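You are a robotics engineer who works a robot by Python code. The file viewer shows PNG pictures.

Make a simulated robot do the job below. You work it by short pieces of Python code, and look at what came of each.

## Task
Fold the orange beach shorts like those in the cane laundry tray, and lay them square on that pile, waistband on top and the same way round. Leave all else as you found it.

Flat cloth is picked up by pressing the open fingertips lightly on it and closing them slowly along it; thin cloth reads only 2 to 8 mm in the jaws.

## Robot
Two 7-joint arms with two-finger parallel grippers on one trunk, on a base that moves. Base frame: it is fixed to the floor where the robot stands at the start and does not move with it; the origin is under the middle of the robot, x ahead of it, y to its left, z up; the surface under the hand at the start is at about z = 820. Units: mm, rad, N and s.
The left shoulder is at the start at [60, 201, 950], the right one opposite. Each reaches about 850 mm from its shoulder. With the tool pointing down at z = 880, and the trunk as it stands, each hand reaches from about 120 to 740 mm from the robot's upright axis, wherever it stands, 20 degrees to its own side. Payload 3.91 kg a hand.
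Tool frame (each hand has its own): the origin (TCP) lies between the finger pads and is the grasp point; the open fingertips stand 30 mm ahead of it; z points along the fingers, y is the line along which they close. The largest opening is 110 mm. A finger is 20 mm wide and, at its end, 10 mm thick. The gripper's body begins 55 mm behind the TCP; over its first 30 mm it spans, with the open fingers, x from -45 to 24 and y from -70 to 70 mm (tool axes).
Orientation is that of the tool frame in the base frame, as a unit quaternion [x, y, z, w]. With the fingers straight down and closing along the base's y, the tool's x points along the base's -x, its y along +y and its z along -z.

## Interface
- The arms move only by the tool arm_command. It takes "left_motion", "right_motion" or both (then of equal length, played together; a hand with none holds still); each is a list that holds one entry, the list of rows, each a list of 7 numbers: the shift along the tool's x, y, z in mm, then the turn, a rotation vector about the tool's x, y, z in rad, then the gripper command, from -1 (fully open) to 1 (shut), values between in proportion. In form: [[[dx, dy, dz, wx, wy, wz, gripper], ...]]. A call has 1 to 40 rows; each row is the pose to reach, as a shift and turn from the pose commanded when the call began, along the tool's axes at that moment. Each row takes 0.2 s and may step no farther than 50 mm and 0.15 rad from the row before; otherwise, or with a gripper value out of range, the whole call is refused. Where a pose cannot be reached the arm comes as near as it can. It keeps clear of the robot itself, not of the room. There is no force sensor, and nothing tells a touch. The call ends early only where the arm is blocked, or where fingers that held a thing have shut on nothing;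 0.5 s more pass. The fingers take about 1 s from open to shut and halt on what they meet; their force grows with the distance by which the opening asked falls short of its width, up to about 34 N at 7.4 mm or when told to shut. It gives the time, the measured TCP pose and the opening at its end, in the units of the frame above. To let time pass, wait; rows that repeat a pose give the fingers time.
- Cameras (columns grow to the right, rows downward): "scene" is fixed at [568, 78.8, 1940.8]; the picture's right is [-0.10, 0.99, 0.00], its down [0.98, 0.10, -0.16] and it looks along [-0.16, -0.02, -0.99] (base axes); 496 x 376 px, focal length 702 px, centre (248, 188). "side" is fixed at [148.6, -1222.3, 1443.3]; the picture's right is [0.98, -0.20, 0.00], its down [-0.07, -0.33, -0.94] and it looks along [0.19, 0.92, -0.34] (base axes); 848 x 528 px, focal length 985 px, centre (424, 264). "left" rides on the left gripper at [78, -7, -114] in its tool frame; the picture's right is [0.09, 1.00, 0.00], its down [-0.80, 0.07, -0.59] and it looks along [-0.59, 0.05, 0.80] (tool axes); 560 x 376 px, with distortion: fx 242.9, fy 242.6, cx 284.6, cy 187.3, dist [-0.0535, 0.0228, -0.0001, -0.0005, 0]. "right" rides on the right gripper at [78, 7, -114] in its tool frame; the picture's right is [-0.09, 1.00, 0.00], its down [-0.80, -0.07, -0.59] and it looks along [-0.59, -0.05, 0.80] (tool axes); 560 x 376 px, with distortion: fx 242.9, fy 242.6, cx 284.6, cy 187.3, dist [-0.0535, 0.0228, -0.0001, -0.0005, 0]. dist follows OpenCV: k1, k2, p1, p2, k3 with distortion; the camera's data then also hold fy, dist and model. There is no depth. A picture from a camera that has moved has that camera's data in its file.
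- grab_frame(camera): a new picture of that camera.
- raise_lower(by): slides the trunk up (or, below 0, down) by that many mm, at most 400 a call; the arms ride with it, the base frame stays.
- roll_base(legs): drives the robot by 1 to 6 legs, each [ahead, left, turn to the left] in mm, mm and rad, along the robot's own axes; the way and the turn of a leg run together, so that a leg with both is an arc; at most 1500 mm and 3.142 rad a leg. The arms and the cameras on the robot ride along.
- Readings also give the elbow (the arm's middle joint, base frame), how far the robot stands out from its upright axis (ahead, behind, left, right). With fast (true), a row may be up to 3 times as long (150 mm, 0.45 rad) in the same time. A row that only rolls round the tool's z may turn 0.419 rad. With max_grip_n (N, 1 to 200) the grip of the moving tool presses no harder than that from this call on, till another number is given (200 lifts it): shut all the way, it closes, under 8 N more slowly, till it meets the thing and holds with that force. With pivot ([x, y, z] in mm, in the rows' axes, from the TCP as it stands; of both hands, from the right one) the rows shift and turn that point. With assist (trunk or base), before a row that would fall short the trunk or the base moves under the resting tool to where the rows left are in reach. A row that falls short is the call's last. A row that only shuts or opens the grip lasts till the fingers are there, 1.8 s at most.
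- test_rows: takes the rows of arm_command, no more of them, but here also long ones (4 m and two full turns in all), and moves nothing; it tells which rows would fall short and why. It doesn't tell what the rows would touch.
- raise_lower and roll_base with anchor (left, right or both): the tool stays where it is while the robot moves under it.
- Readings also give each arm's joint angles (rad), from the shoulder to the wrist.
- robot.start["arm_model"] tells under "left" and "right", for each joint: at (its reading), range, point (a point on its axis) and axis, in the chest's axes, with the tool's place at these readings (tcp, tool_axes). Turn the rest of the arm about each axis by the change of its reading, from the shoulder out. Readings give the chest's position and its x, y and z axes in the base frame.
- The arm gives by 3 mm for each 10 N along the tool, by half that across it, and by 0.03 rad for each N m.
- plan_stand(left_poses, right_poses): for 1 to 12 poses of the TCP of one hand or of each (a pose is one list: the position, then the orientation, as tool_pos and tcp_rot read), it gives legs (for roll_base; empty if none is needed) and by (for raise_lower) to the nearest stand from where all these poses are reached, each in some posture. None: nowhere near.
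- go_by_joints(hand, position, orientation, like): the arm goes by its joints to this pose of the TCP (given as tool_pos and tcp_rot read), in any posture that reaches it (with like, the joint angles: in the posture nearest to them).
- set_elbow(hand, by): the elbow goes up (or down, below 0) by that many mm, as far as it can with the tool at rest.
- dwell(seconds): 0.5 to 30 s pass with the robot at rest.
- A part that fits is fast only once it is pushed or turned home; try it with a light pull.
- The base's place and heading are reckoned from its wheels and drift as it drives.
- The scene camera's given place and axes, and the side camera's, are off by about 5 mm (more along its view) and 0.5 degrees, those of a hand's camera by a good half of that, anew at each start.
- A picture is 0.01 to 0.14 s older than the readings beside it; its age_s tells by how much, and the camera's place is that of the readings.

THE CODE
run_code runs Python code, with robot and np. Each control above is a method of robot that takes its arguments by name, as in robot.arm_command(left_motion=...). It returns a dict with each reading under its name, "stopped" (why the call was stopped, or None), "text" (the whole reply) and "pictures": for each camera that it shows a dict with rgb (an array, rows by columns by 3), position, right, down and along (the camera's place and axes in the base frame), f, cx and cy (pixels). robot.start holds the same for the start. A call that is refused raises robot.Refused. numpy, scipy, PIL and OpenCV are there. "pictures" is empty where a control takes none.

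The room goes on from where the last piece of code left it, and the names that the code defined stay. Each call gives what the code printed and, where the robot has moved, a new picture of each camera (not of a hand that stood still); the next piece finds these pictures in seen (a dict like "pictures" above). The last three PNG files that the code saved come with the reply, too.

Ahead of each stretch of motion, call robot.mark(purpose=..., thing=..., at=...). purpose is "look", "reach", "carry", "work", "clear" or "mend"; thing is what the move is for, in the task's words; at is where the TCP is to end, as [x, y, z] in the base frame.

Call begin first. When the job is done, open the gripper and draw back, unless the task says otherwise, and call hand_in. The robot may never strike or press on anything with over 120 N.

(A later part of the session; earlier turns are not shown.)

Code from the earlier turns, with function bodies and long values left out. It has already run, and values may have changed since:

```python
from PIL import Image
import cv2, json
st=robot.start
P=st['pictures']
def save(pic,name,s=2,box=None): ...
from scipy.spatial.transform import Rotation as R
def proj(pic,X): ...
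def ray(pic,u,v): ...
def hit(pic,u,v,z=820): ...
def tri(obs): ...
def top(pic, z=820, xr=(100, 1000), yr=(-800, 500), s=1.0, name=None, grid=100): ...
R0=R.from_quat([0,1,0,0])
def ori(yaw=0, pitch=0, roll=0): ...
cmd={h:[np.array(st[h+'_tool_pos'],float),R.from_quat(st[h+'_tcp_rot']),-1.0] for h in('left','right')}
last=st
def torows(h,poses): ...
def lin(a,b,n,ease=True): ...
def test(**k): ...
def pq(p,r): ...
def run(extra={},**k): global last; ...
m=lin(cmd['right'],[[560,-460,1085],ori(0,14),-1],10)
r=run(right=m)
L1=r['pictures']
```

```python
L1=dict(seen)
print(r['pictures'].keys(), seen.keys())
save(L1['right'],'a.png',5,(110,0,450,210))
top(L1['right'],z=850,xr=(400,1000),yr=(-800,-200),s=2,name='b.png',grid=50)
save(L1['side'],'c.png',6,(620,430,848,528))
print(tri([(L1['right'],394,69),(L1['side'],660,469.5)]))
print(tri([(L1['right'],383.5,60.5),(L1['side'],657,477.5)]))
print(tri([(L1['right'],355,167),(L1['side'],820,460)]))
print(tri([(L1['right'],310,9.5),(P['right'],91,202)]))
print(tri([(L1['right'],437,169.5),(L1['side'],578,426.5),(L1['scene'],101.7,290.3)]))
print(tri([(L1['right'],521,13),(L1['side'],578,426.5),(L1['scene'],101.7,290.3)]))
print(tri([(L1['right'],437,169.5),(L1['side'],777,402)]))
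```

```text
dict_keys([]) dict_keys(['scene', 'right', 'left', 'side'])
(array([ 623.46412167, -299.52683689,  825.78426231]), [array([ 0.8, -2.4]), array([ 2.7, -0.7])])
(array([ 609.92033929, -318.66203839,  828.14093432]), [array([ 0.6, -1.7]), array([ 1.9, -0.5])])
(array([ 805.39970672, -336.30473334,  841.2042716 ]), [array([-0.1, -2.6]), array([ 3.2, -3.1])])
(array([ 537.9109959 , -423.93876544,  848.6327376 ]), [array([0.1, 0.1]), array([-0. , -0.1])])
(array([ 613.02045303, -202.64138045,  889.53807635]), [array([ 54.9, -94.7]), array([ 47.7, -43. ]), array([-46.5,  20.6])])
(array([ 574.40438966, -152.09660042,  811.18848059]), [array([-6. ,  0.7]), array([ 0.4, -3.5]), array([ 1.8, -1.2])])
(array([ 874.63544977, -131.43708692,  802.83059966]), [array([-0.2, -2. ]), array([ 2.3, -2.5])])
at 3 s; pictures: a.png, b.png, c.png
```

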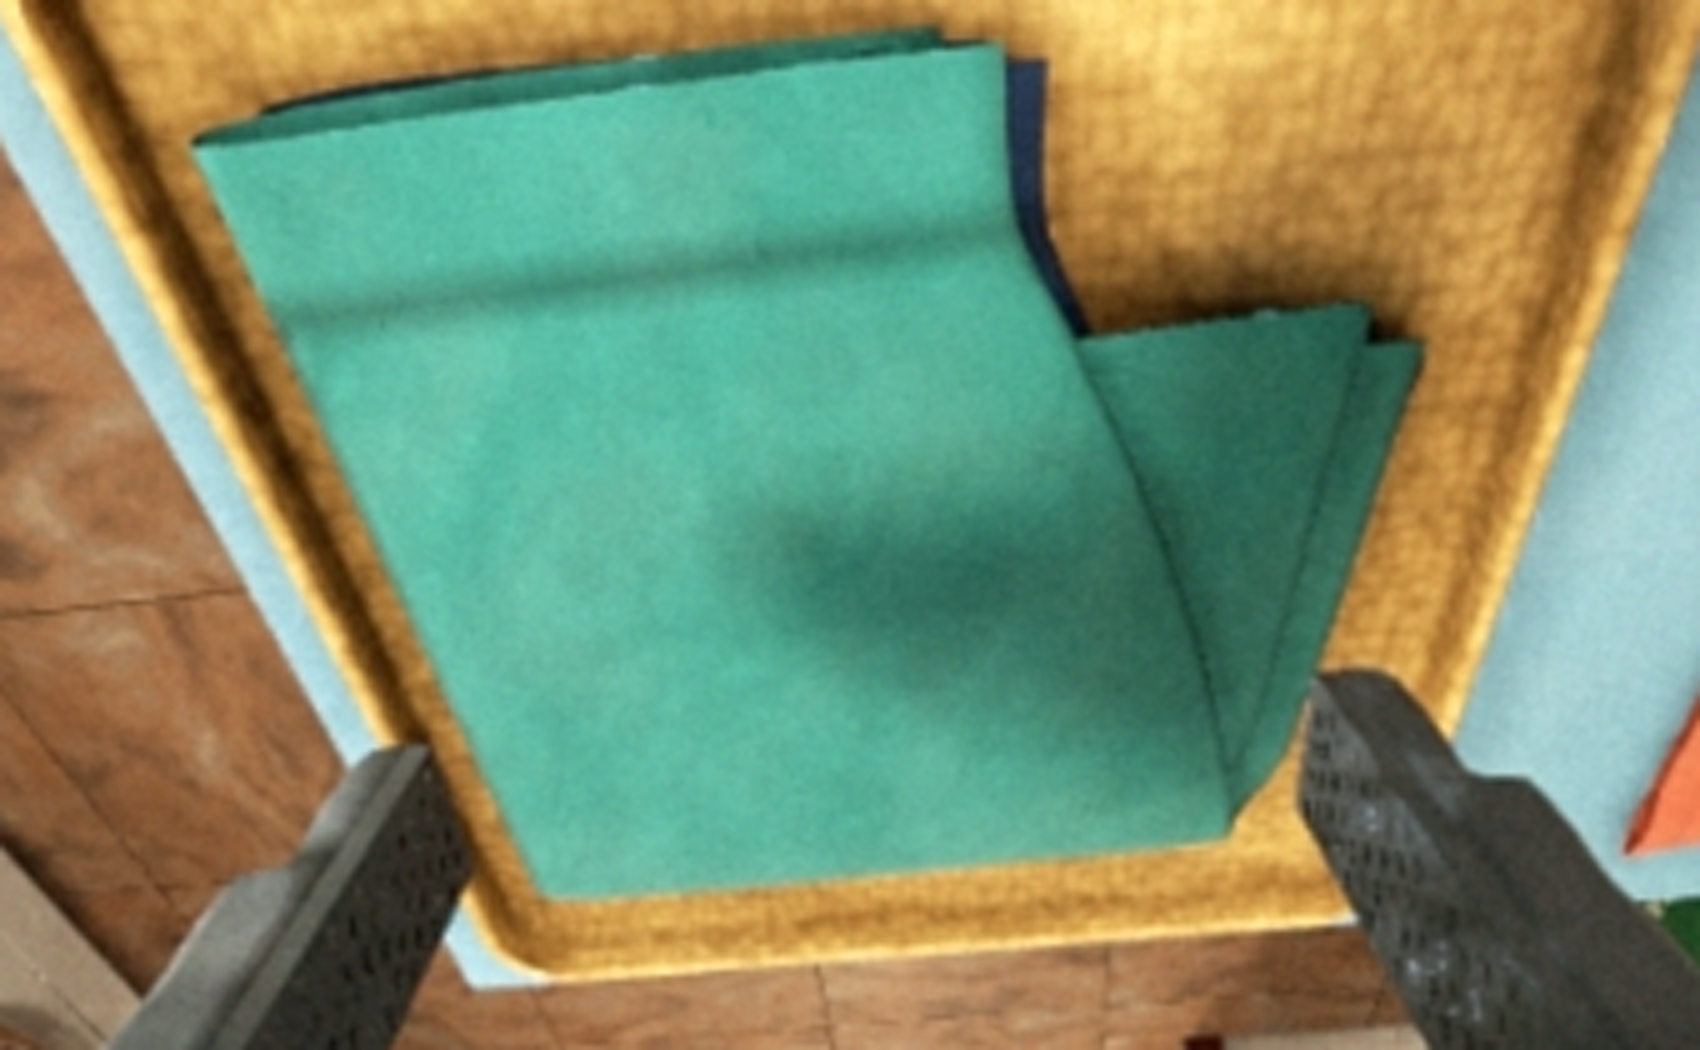

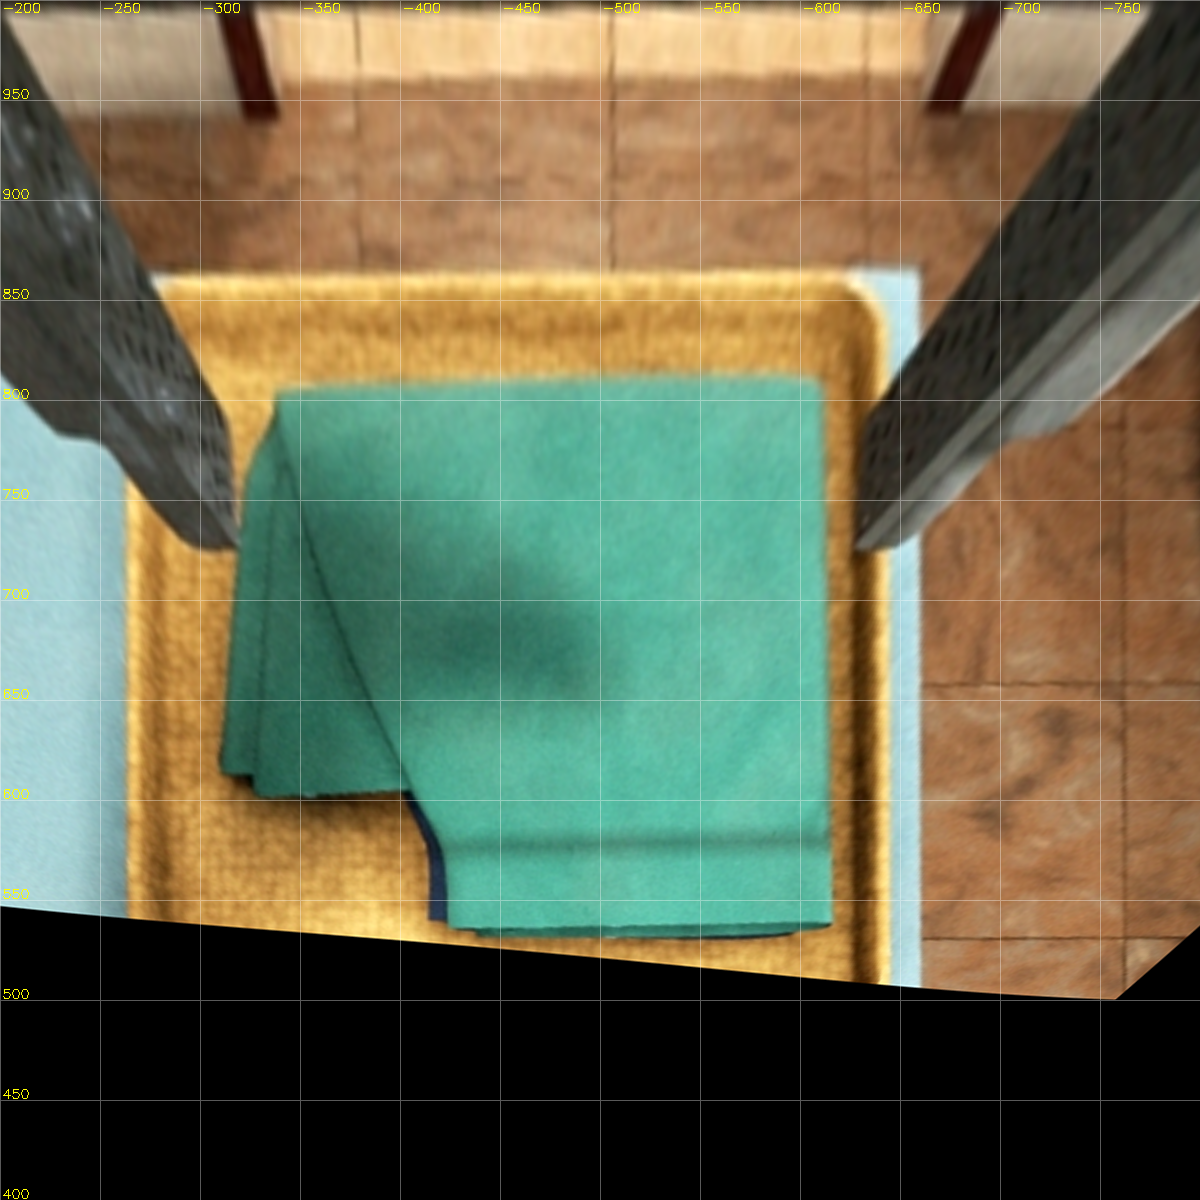

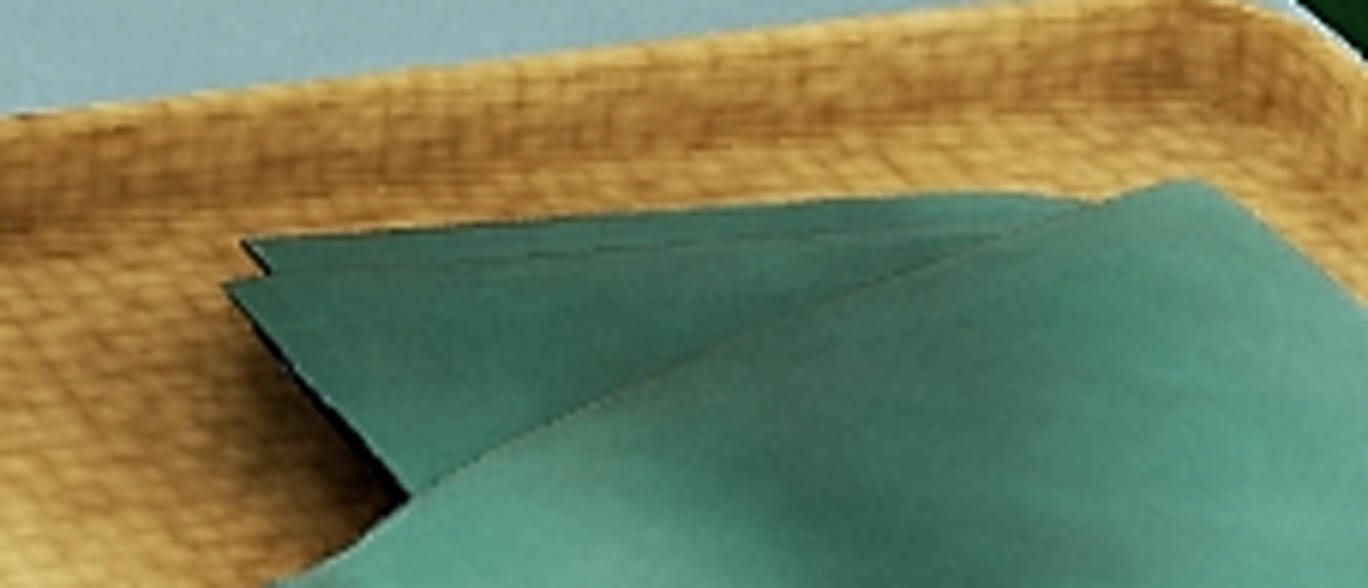

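```python
pic=L1['side']; s=6; box=(220,260,360,528)
im=cv2.resize(np.ascontiguousarray(pic['rgb'][box[1]:box[3],box[0]:box[2]]),None,fx=s,fy=s,interpolation=cv2.INTER_CUBIC)
im2=im.copy()
for z,c in((812,(255,0,0)),(780,(0,255,0)),(720,(0,0,255)),(600,(255,255,0)),(300,(255,0,255)),(0,(0,255,255))):
    pts=proj(pic,np.array([[197,y,z] for y in np.linspace(-600,440,40)]))
    pts=((pts-[box[0],box[1]]+0.5)*s).astype(int)
    cv2.polylines(im2,[pts],False,c,1)
Image.fromarray(np.hstack([im,im2])).save('a.png')
save(L1['right'],'b.png',3)
# arm model
AM=st['arm_model']
def fk(h,q,allp=False):
    m=AM[h]; Rm=np.eye(3); t=np.zeros(3); pts=[]; axs=[]
    for i in range(7):
        p=Rm@np.array(m['point'][i])+t; a=Rm@np.array(m['axis'][i]); a/=np.linalg.norm(a)
        pts.append(p); axs.append(a)
        Q=R.from_rotvec(a*(q[i]-m['at'][i])).as_matrix()
        Rm=Q@Rm; t=Q@(t-p)+p
    p=Rm@np.array(m['tcp'])+t; Rt=Rm@np.array(m['tool_axes']).T
    return (p,Rt,pts,axs) if allp else (p,Rt)
p,Rt,pts,axs=fk('right',last['right_joint angles'],True)
print(p+last['chest position'],last['right_tool_pos'],np.round(pts))
print(np.linalg.norm(pts[3]-pts[1]),np.linalg.norm(pts[5]-pts[3]),np.linalg.norm(p-pts[5]))
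for pitch in (35,40,45,50):
    o=ori(0,pitch); tip=np.array([845,-125,822]); p=tip-30*o.apply([0,0,1])
    print(pitch,test(right=[[p+[-100,0,100],o,-1],[p,o,-1]]))
for pitch in (10,20,30):
    o=ori(0,pitch); tip=np.array([735,290,822]); p=tip-30*o.apply([0,0,1])
    print(pitch,test(left=[[p+[-100,0,100],o,-1],[p,o,-1]]))
```

```text
[ 557.00240514 -461.03625003 1087.56831052] [558.7, -460.6, 1085.4] [[  59. -146. -151.]
 [  58. -202.    0.]
 [ 110. -243.   78.]
 [ 229. -339.  258.]
 [ 317. -378.  283.]
 [ 505. -461.  336.]
 [ 522. -461.  268.]]
337.9607206263513 311.9337416090055 205.0016699121732
35 right hand would fall short: row 2 (row 2: joint 4 at its end (1 is at the shoulder); short by 8.0 mm and 0.0 rad; no clear posture reaches the last pose from here; it does with the base 100.0 mm ahead and 0.0 to the left; it does with the tool turned by [0.0, -0.524, 0.0] rad about the base axes; with assist the robot looks for a place from which the rows are in reach)
40 every row is in reach
45 every row is in reach
50 every row is in reach
10 every row is in reach
20 every row is in reach
30 every row is in reach
at 3 s; pictures: scene, side, a.png, b.png
```

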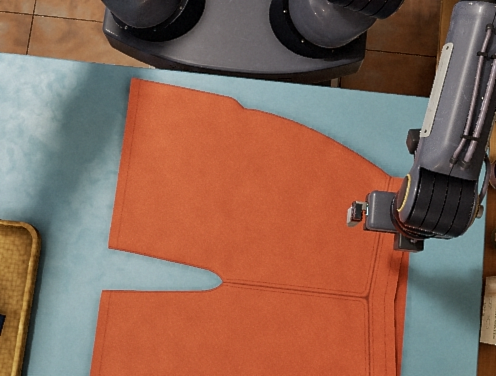

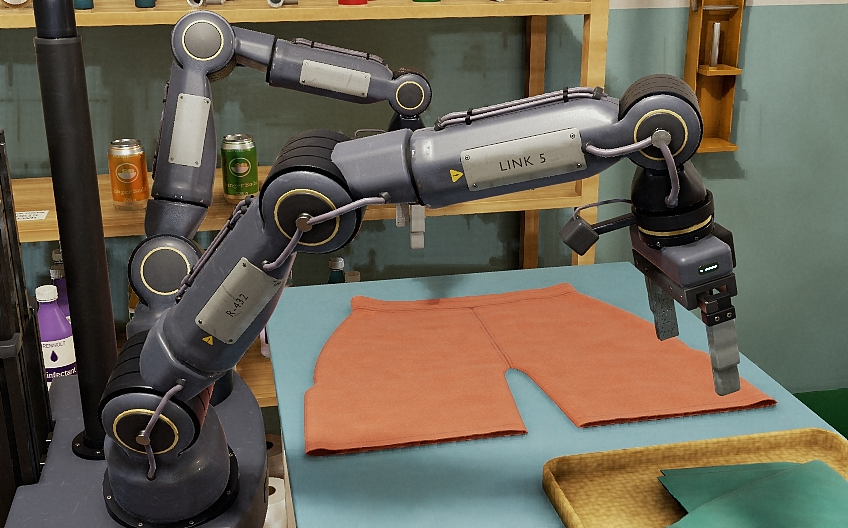

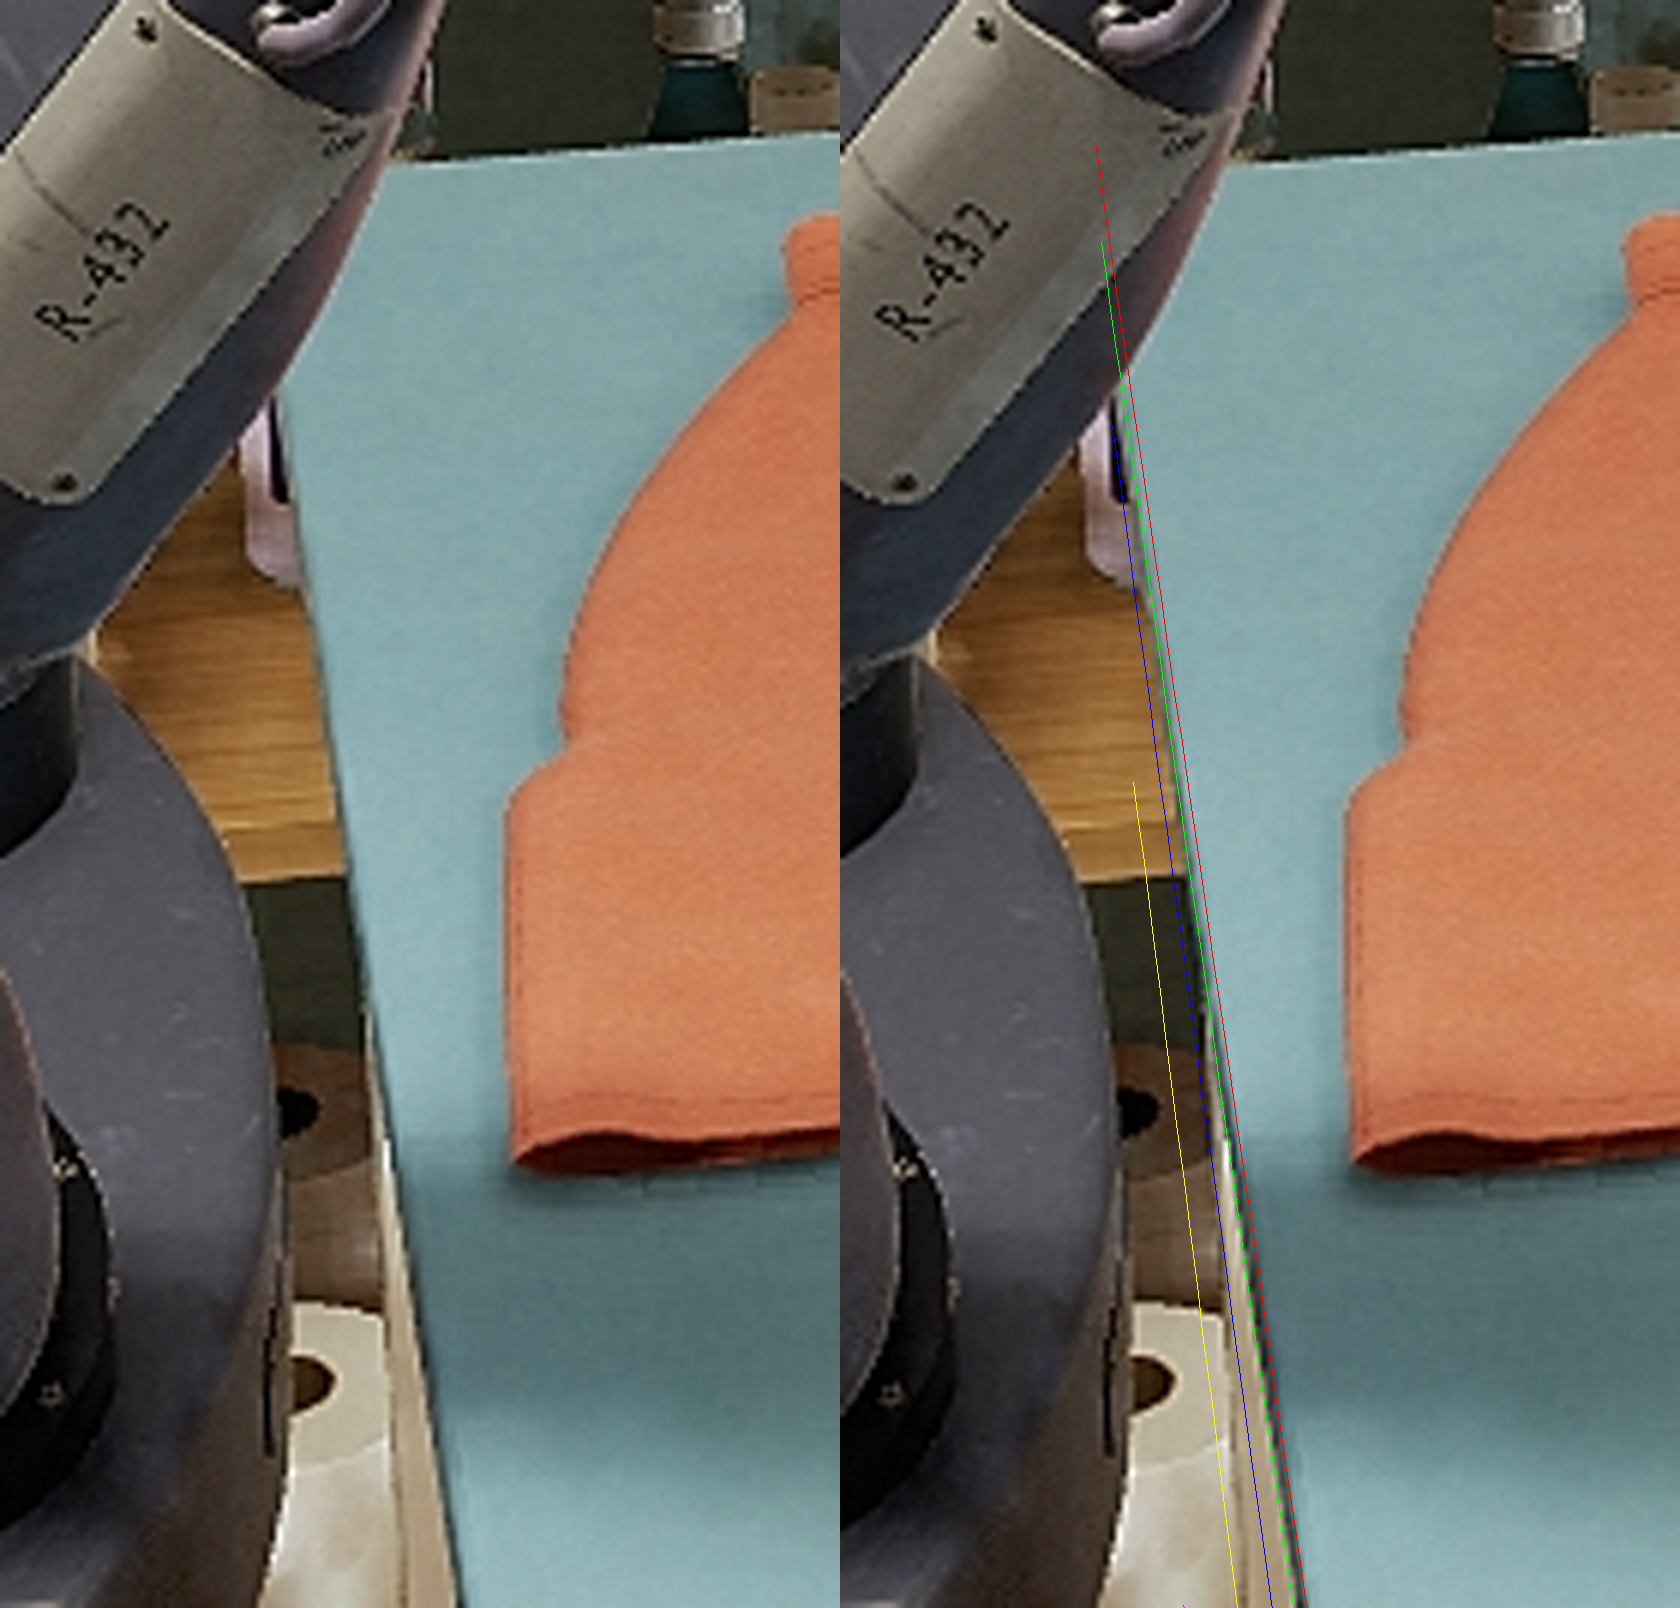

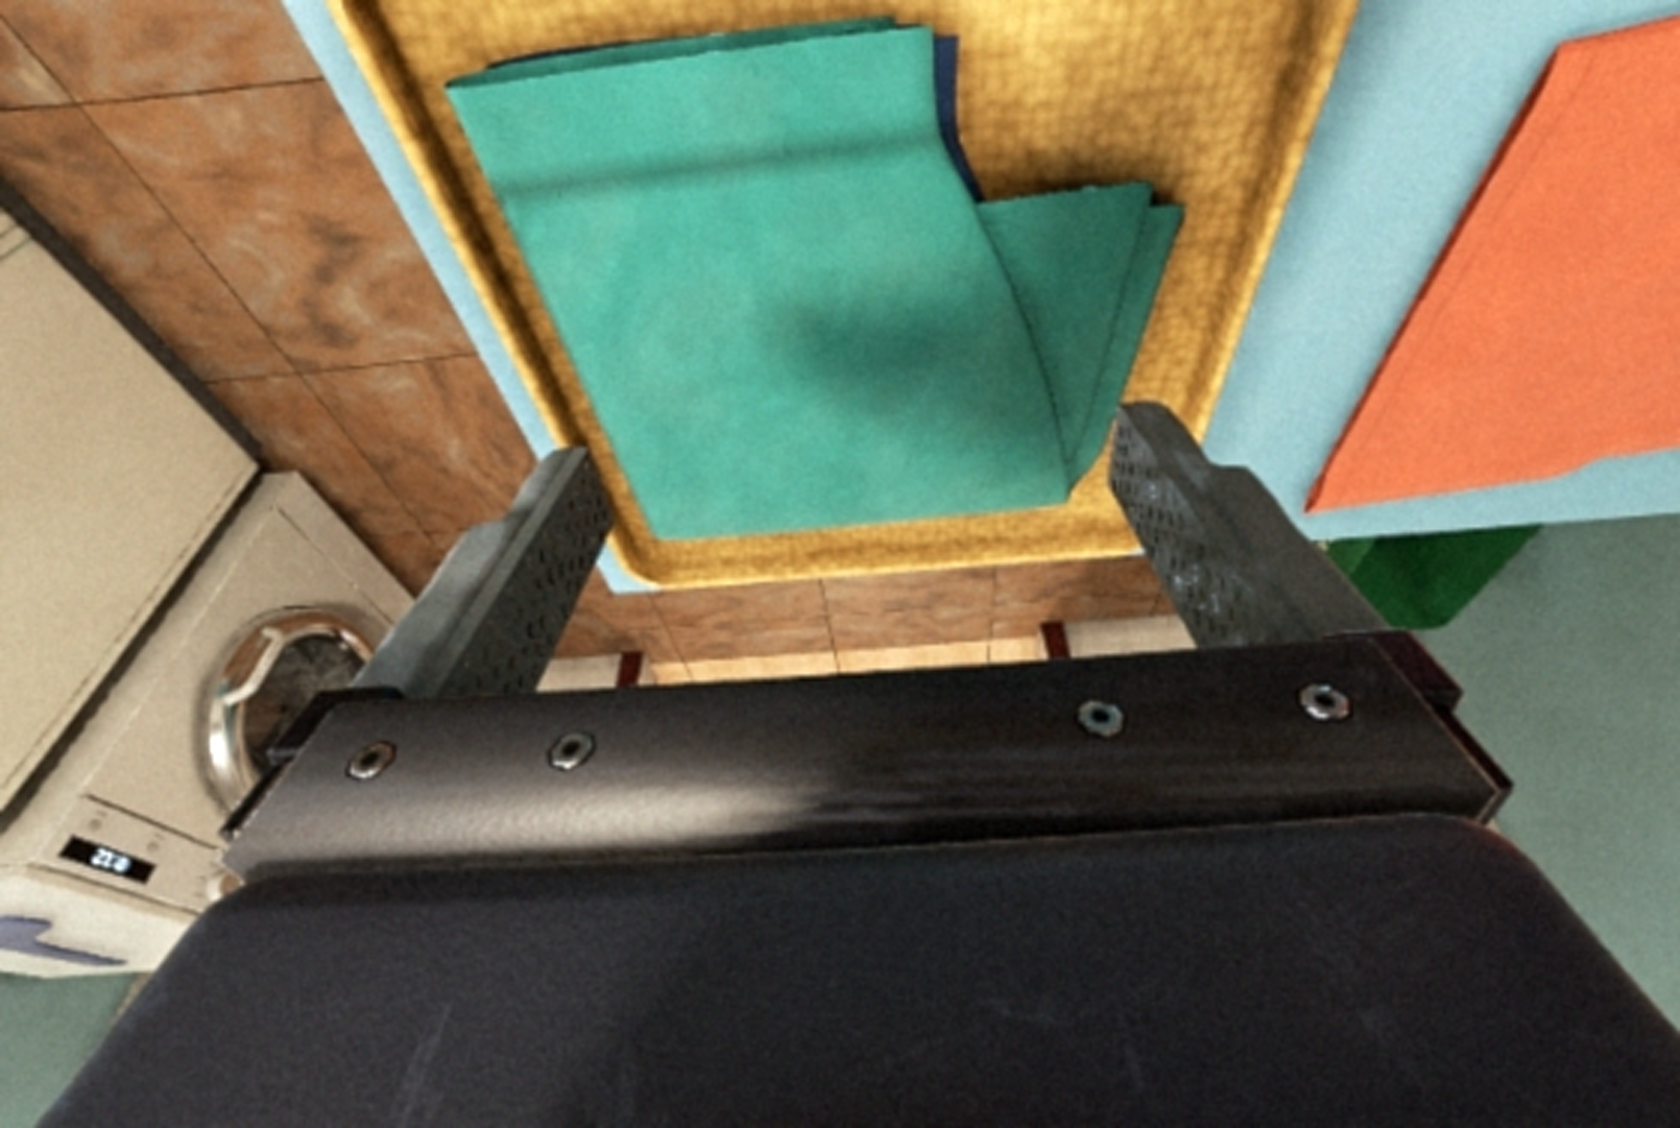

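```python
def tooltips(res,h,w=None):
    p=np.array(res[h+'_tool_pos']); r=R.from_quat(res[h+'_tcp_rot']); w=res[h+'_width'] if w is None else w
    return {(sx,sy,k):p+r.apply([10*sx,sy*(w/2+10*k),30]) for sx in(1,-1) for sy in(1,-1) for k in(0,1)}
def crop(pic,c,hw=20,s=10,marks=()):
    x0,y0=int(round(c[0]))-hw,int(round(c[1]))-hw
    im=cv2.copyMakeBorder(np.ascontiguousarray(pic['rgb']),60,60,60,60,cv2.BORDER_CONSTANT)[y0+60:y0+60+2*hw,x0+60:x0+60+2*hw]
    im=cv2.resize(im,None,fx=s,fy=s,interpolation=cv2.INTER_CUBIC)
    for m in marks:
        cv2.circle(im,(int((m[0]-x0)*s),int((m[1]-y0)*s)),3,(0,255,0),-1)
    cv2.putText(im,f'{x0},{y0}',(2,14),0,0.5,(255,255,0),1)
    return im
def tipcrop(pic,res,h,sy,hw=20,s=10):
    T=tooltips(res,h); m=[proj(pic,v) for k,v in T.items() if k[1]==sy]
    return crop(pic,np.mean(m,0),hw,s,m)
rows=[np.hstack([tipcrop(P['right'],st,'right',-1),tipcrop(P['right'],st,'right',1),tipcrop(P['left'],st,'left',-1),tipcrop(P['left'],st,'left',1)]),
np.hstack([tipcrop(P['side'],st,'right',-1),tipcrop(P['side'],st,'right',1),tipcrop(L1['side'],last,'right',-1),tipcrop(L1['side'],last,'right',1)]),
np.hstack([tipcrop(P['side'],st,'left',-1),tipcrop(P['scene'],st,'right',1),tipcrop(P['scene'],st,'left',-1),tipcrop(P['side'],st,'left',1)])]
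Image.fromarray(np.vstack(rows)).save('a.png')
rows=[np.hstack([crop(P['scene'],(108.5,248)),crop(P['scene'],(101.7,290.3)),crop(P['scene'],(223,282)),crop(P['scene'],(368,297))]),
np.hstack([crop(P['right'],(276.5,159.5)),crop(P['right'],(281.7,199.5)),crop(P['left'],(99,162)),crop(P['left'],(273,174))]),
np.hstack([crop(L1['right'],(521,13)),crop(L1['right'],(437,169.5)),crop(L1['side'],(578,426.5)),crop(L1['side'],(527,432))]),
np.hstack([crop(L1['side'],(777,402)),crop(L1['side'],(305,453)),crop(L1['scene'],(133,78)),crop(L1['side'],(510,368))])]
Image.fromarray(np.vstack(rows)).save('b.png')
```

```text
at 3 s; pictures: a.png, b.png
```

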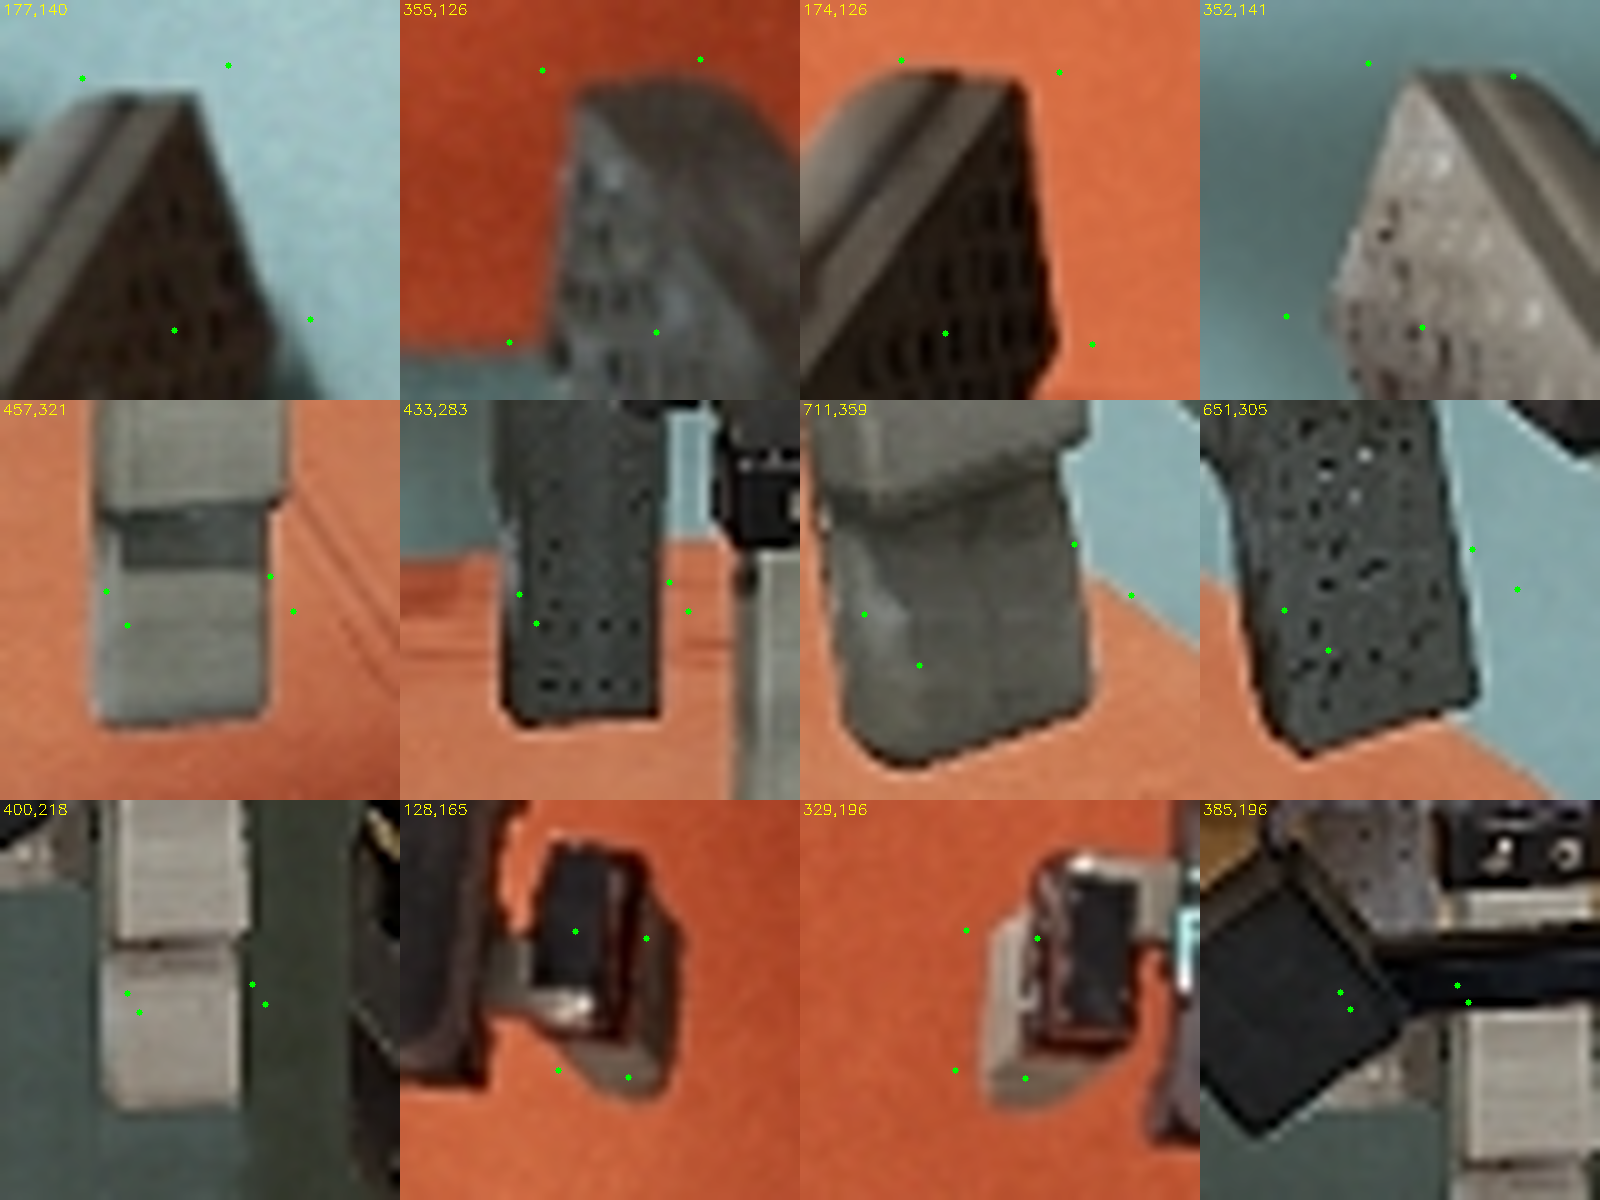

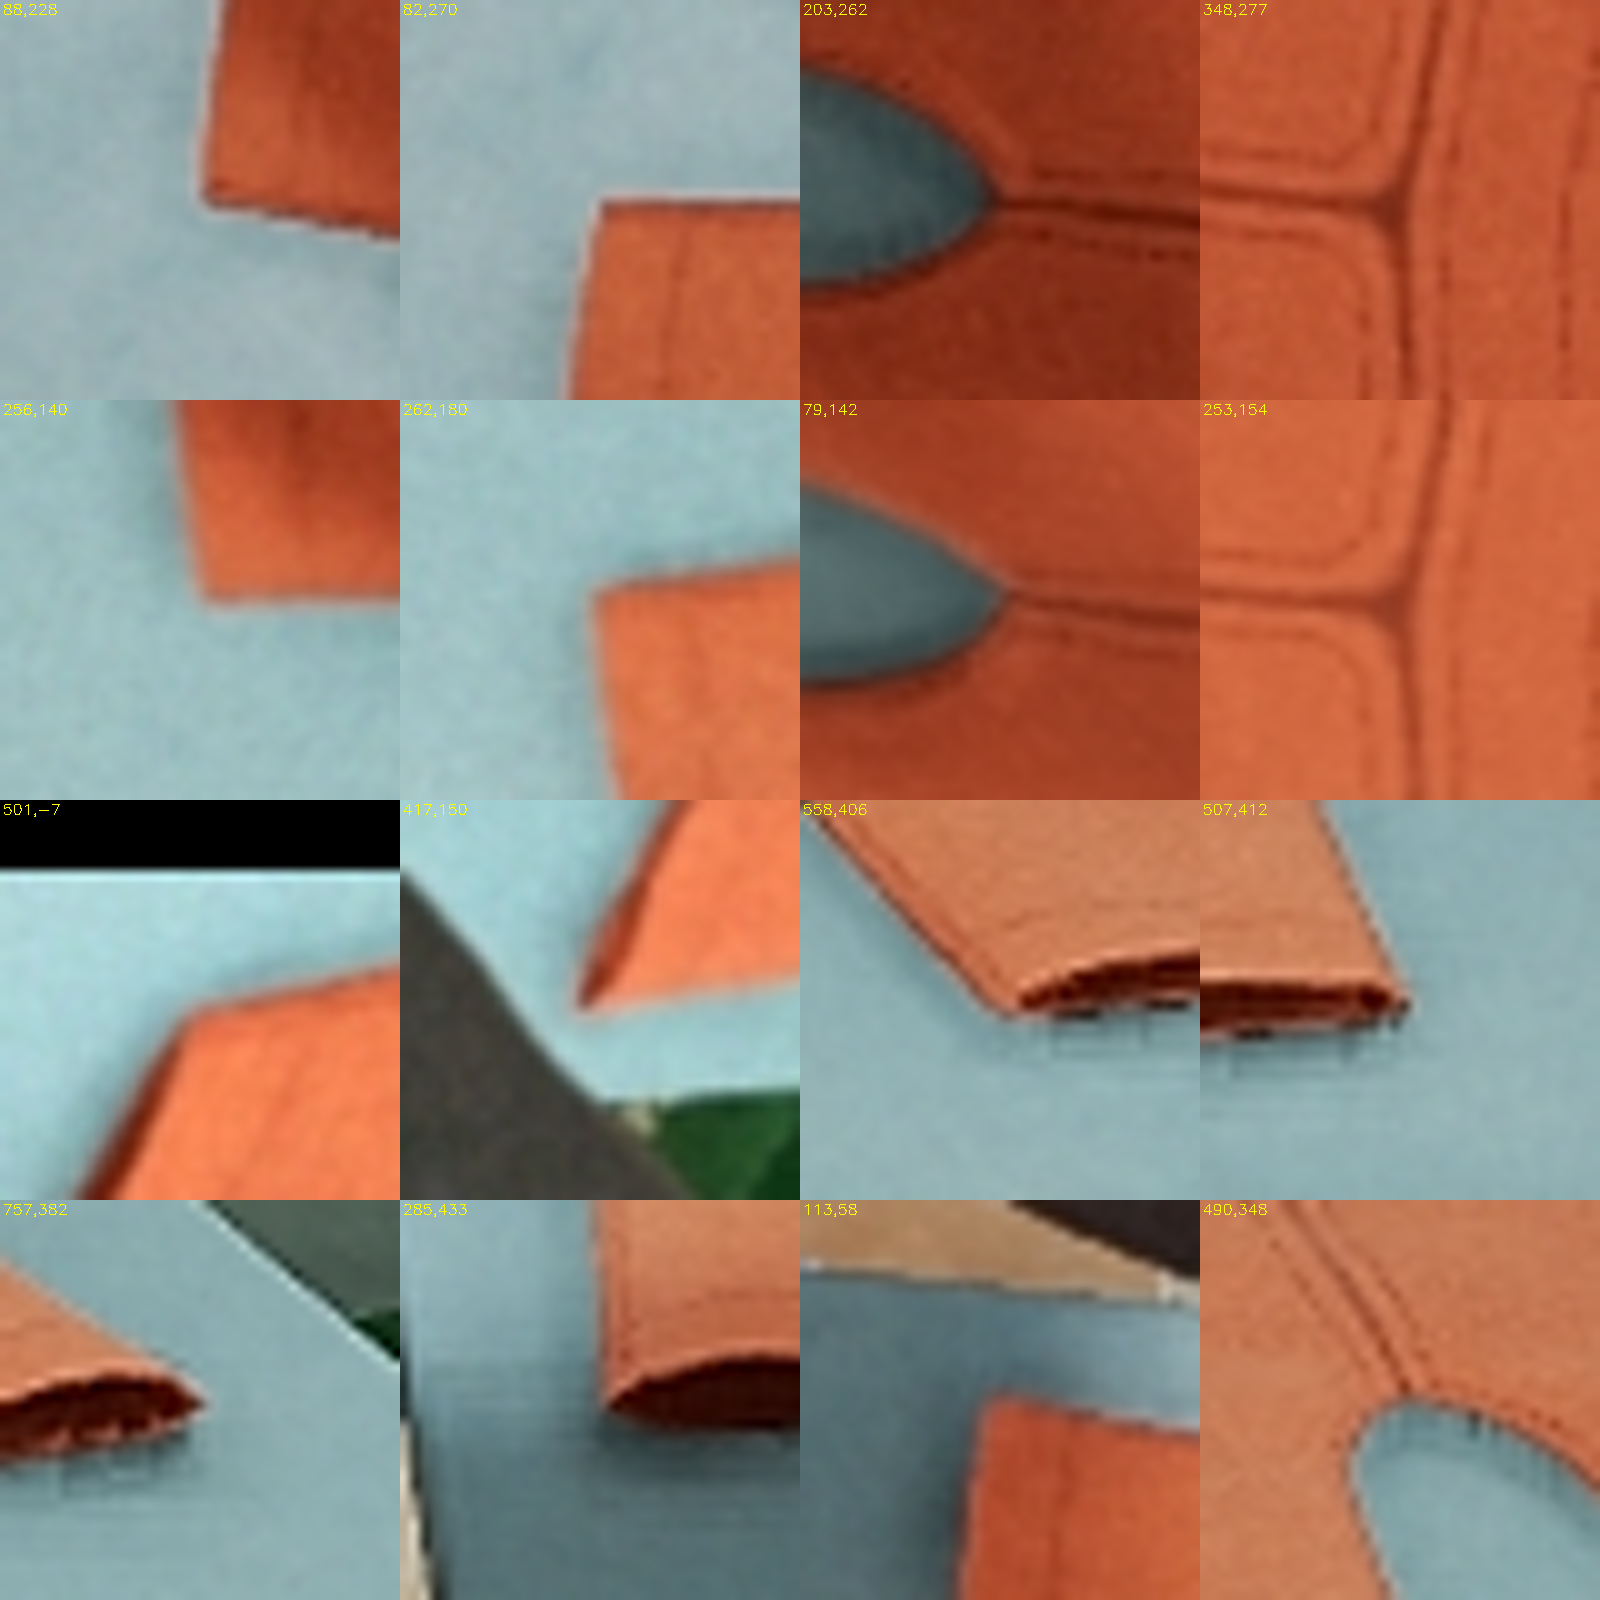

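```python
from scipy.optimize import least_squares
def corr(pic,c):
    B=np.stack([pic['right'],pic['down'],pic['along']],1)
    U,_,Vt=np.linalg.svd(B); B=U@Vt
    B2=B@R.from_rotvec(c[3:]).as_matrix()
    q=dict(pic); q['position']=pic['position']+B@c[:3]; q['right'],q['down'],q['along']=B2.T
    return q
r_L1=last
pics={'scene':('scene',P['scene']),'side':('side',P['side']),'r0':('right',P['right']),'r1':('right',L1['right']),'l0':('left',P['left'])}
feat={'A':{'scene':(108,248.3),'r0':(276.3,160.2),'side':(528.2,432.5)},
'B':{'scene':(102,290.2),'r0':(281.2,199.6),'r1':(519.5,14.5),'side':(578,427.5)},
'C':{'scene':(223,282.2),'l0':(99.7,161.8),'side':(511,367.5)},
'D':{'scene':(367,297.7),'l0':(272.7,174.7)},
'E':{'r1':(434.6,171.2),'side':(777.8,402.5)},
'F':{'scene':(131.5,77.7),'side':(305.3,453.7)},
'p_hem_lo':{'r1':(394.6,69),'side':(660,470)},
'p_hem_up':{'r1':(383.8,61),'side':(657,477.5)},
'p_band':{'r1':(310.4,9.0),'r0':(91,203)},
}
tipobs=[('r0',st,'right',1,-1,(196.6,149.2)),('r0',st,'right',-1,-1,(204.8,174)),('r0',st,'right',1,1,(372.5,135.6)),('r0',st,'right',-1,1,(369.5,161.5)),
('l0',st,'left',1,-1,(196,134)),('l0',st,'left',-1,-1,(200,160.5)),('l0',st,'left',1,1,(373,148.2)),('l0',st,'left',-1,1,(364.5,173)),
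('side',st,'right',1,1,(444.5,315.8)),('side',st,'right',-1,1,(459,314.7)),('side',r_L1,'right',1,1,(661.5,341)),('side',r_L1,'right',-1,1,(679.2,335))]
cams=['scene','side','right','left']; fn=list(feat)
def resid(x):
    C={c:x[6*i:6*i+6] for i,c in enumerate(cams)}; hw=x[24]; X=x[25:].reshape(-1,3)
    pc={k:corr(p,C[c]) for k,(c,p) in pics.items()}
    out=[]
    for i,f in enumerate(fn):
        for k,uv in feat[f].items(): out+=list((proj(pc[k],X[i])-uv)/0.6)
    for k,res,h,sx,sy,uv in tipobs:
        Xt=np.array(res[h+'_tool_pos'])+R.from_quat(res[h+'_tcp_rot']).apply([9.5*sx,sy*hw,30])
        out+=list((proj(pc[k],Xt)-uv)/0.9)
    for c in cams:
        s=1 if c in('scene','side') else 0.55
        out+=list(C[c][:3]/(np.array([4,4,7])*s))+list(C[c][3:]/(0.007*s))
    out.append((hw-55)/2)
    out+=[(X[0,2]-X[1,2])/1,(X[4,2]-X[5,2])/1.5,(X[4,2]-X[0,2]-2)/2,(X[2,2]-X[3,2])/2,(X[2,2]-X[0,2])/2]
    return np.array(out)
x0=np.concatenate([np.zeros(24),[55]]+[tri([(pics[k][1],*uv) for k,uv in feat[f].items()])[0] for f in fn])
sol=least_squares(resid,x0,x_scale='jac'); x=sol.x
cov=np.linalg.inv(sol.jac.T@sol.jac); sd=np.sqrt(np.diag(cov))
CAL={c:x[6*i:6*i+6] for i,c in enumerate(cams)}
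print(sol.cost,len(sol.fun),x[24]); print({k:v.round(4) for k,v in CAL.items()})
for i,f in enumerate(fn): print(f,x[25+3*i:28+3*i].round(1),sd[25+3*i:28+3*i].round(1))
def cp(d,k): return corr(d[k],CAL[k])
top(cp(L1,'side'),z=826,xr=(150,950),yr=(-450,500),s=1.5,name='a.png',grid=50)
top(cp(L1,'scene'),z=826,xr=(150,950),yr=(-450,500),s=1.5,name='b.png',grid=50)
top(cp(L1,'right'),z=850,xr=(400,1000),yr=(-800,-200),s=2,name='c.png',grid=50);
```

```text
6.215436437275633 98 56.174674329774106
{'scene': array([-1.0115e+00, -9.1280e-01, -2.7330e+00,  2.8000e-03, -3.0000e-03,
       -1.0000e-04]), 'side': array([ 4.1080e-01, -3.3116e+00, -4.8510e-01,  8.6000e-03,  2.0000e-03,
        2.0000e-03]), 'right': array([ 1.7600e-02, -1.7420e+00,  2.8397e+00, -3.0000e-04, -3.0000e-04,
        2.9000e-03]), 'left': array([-4.7050e-01, -7.2870e-01,  4.0922e+00,  1.1000e-03,  1.3000e-03,
        1.7000e-03])}
A [ 506.7 -156.7  823.6] [0.9 0.8 1.1]
B [ 573.5 -157.1  823.4] [0.9 0.9 1.1]
C [540.4  31.4 824.3] [1.  1.  1.3]
D [540.8 260.4 824.3] [1.5 0.9 2.1]
E [ 859.1 -153.8  826.6] [2.5 2.6 1.6]
F [ 222.9 -156.2  826.7] [1.1 1.7 1.5]
p_hem_lo [ 617.1 -308.4  845.1] [1.3 1.6 1.8]
p_hem_up [ 604.4 -326.7  847.7] [1.3 1.4 1.7]
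p_band [ 538.3 -423.2  846.7] [1.3 0.8 2. ]
at 3 s; pictures: a.png, b.png, c.png
```

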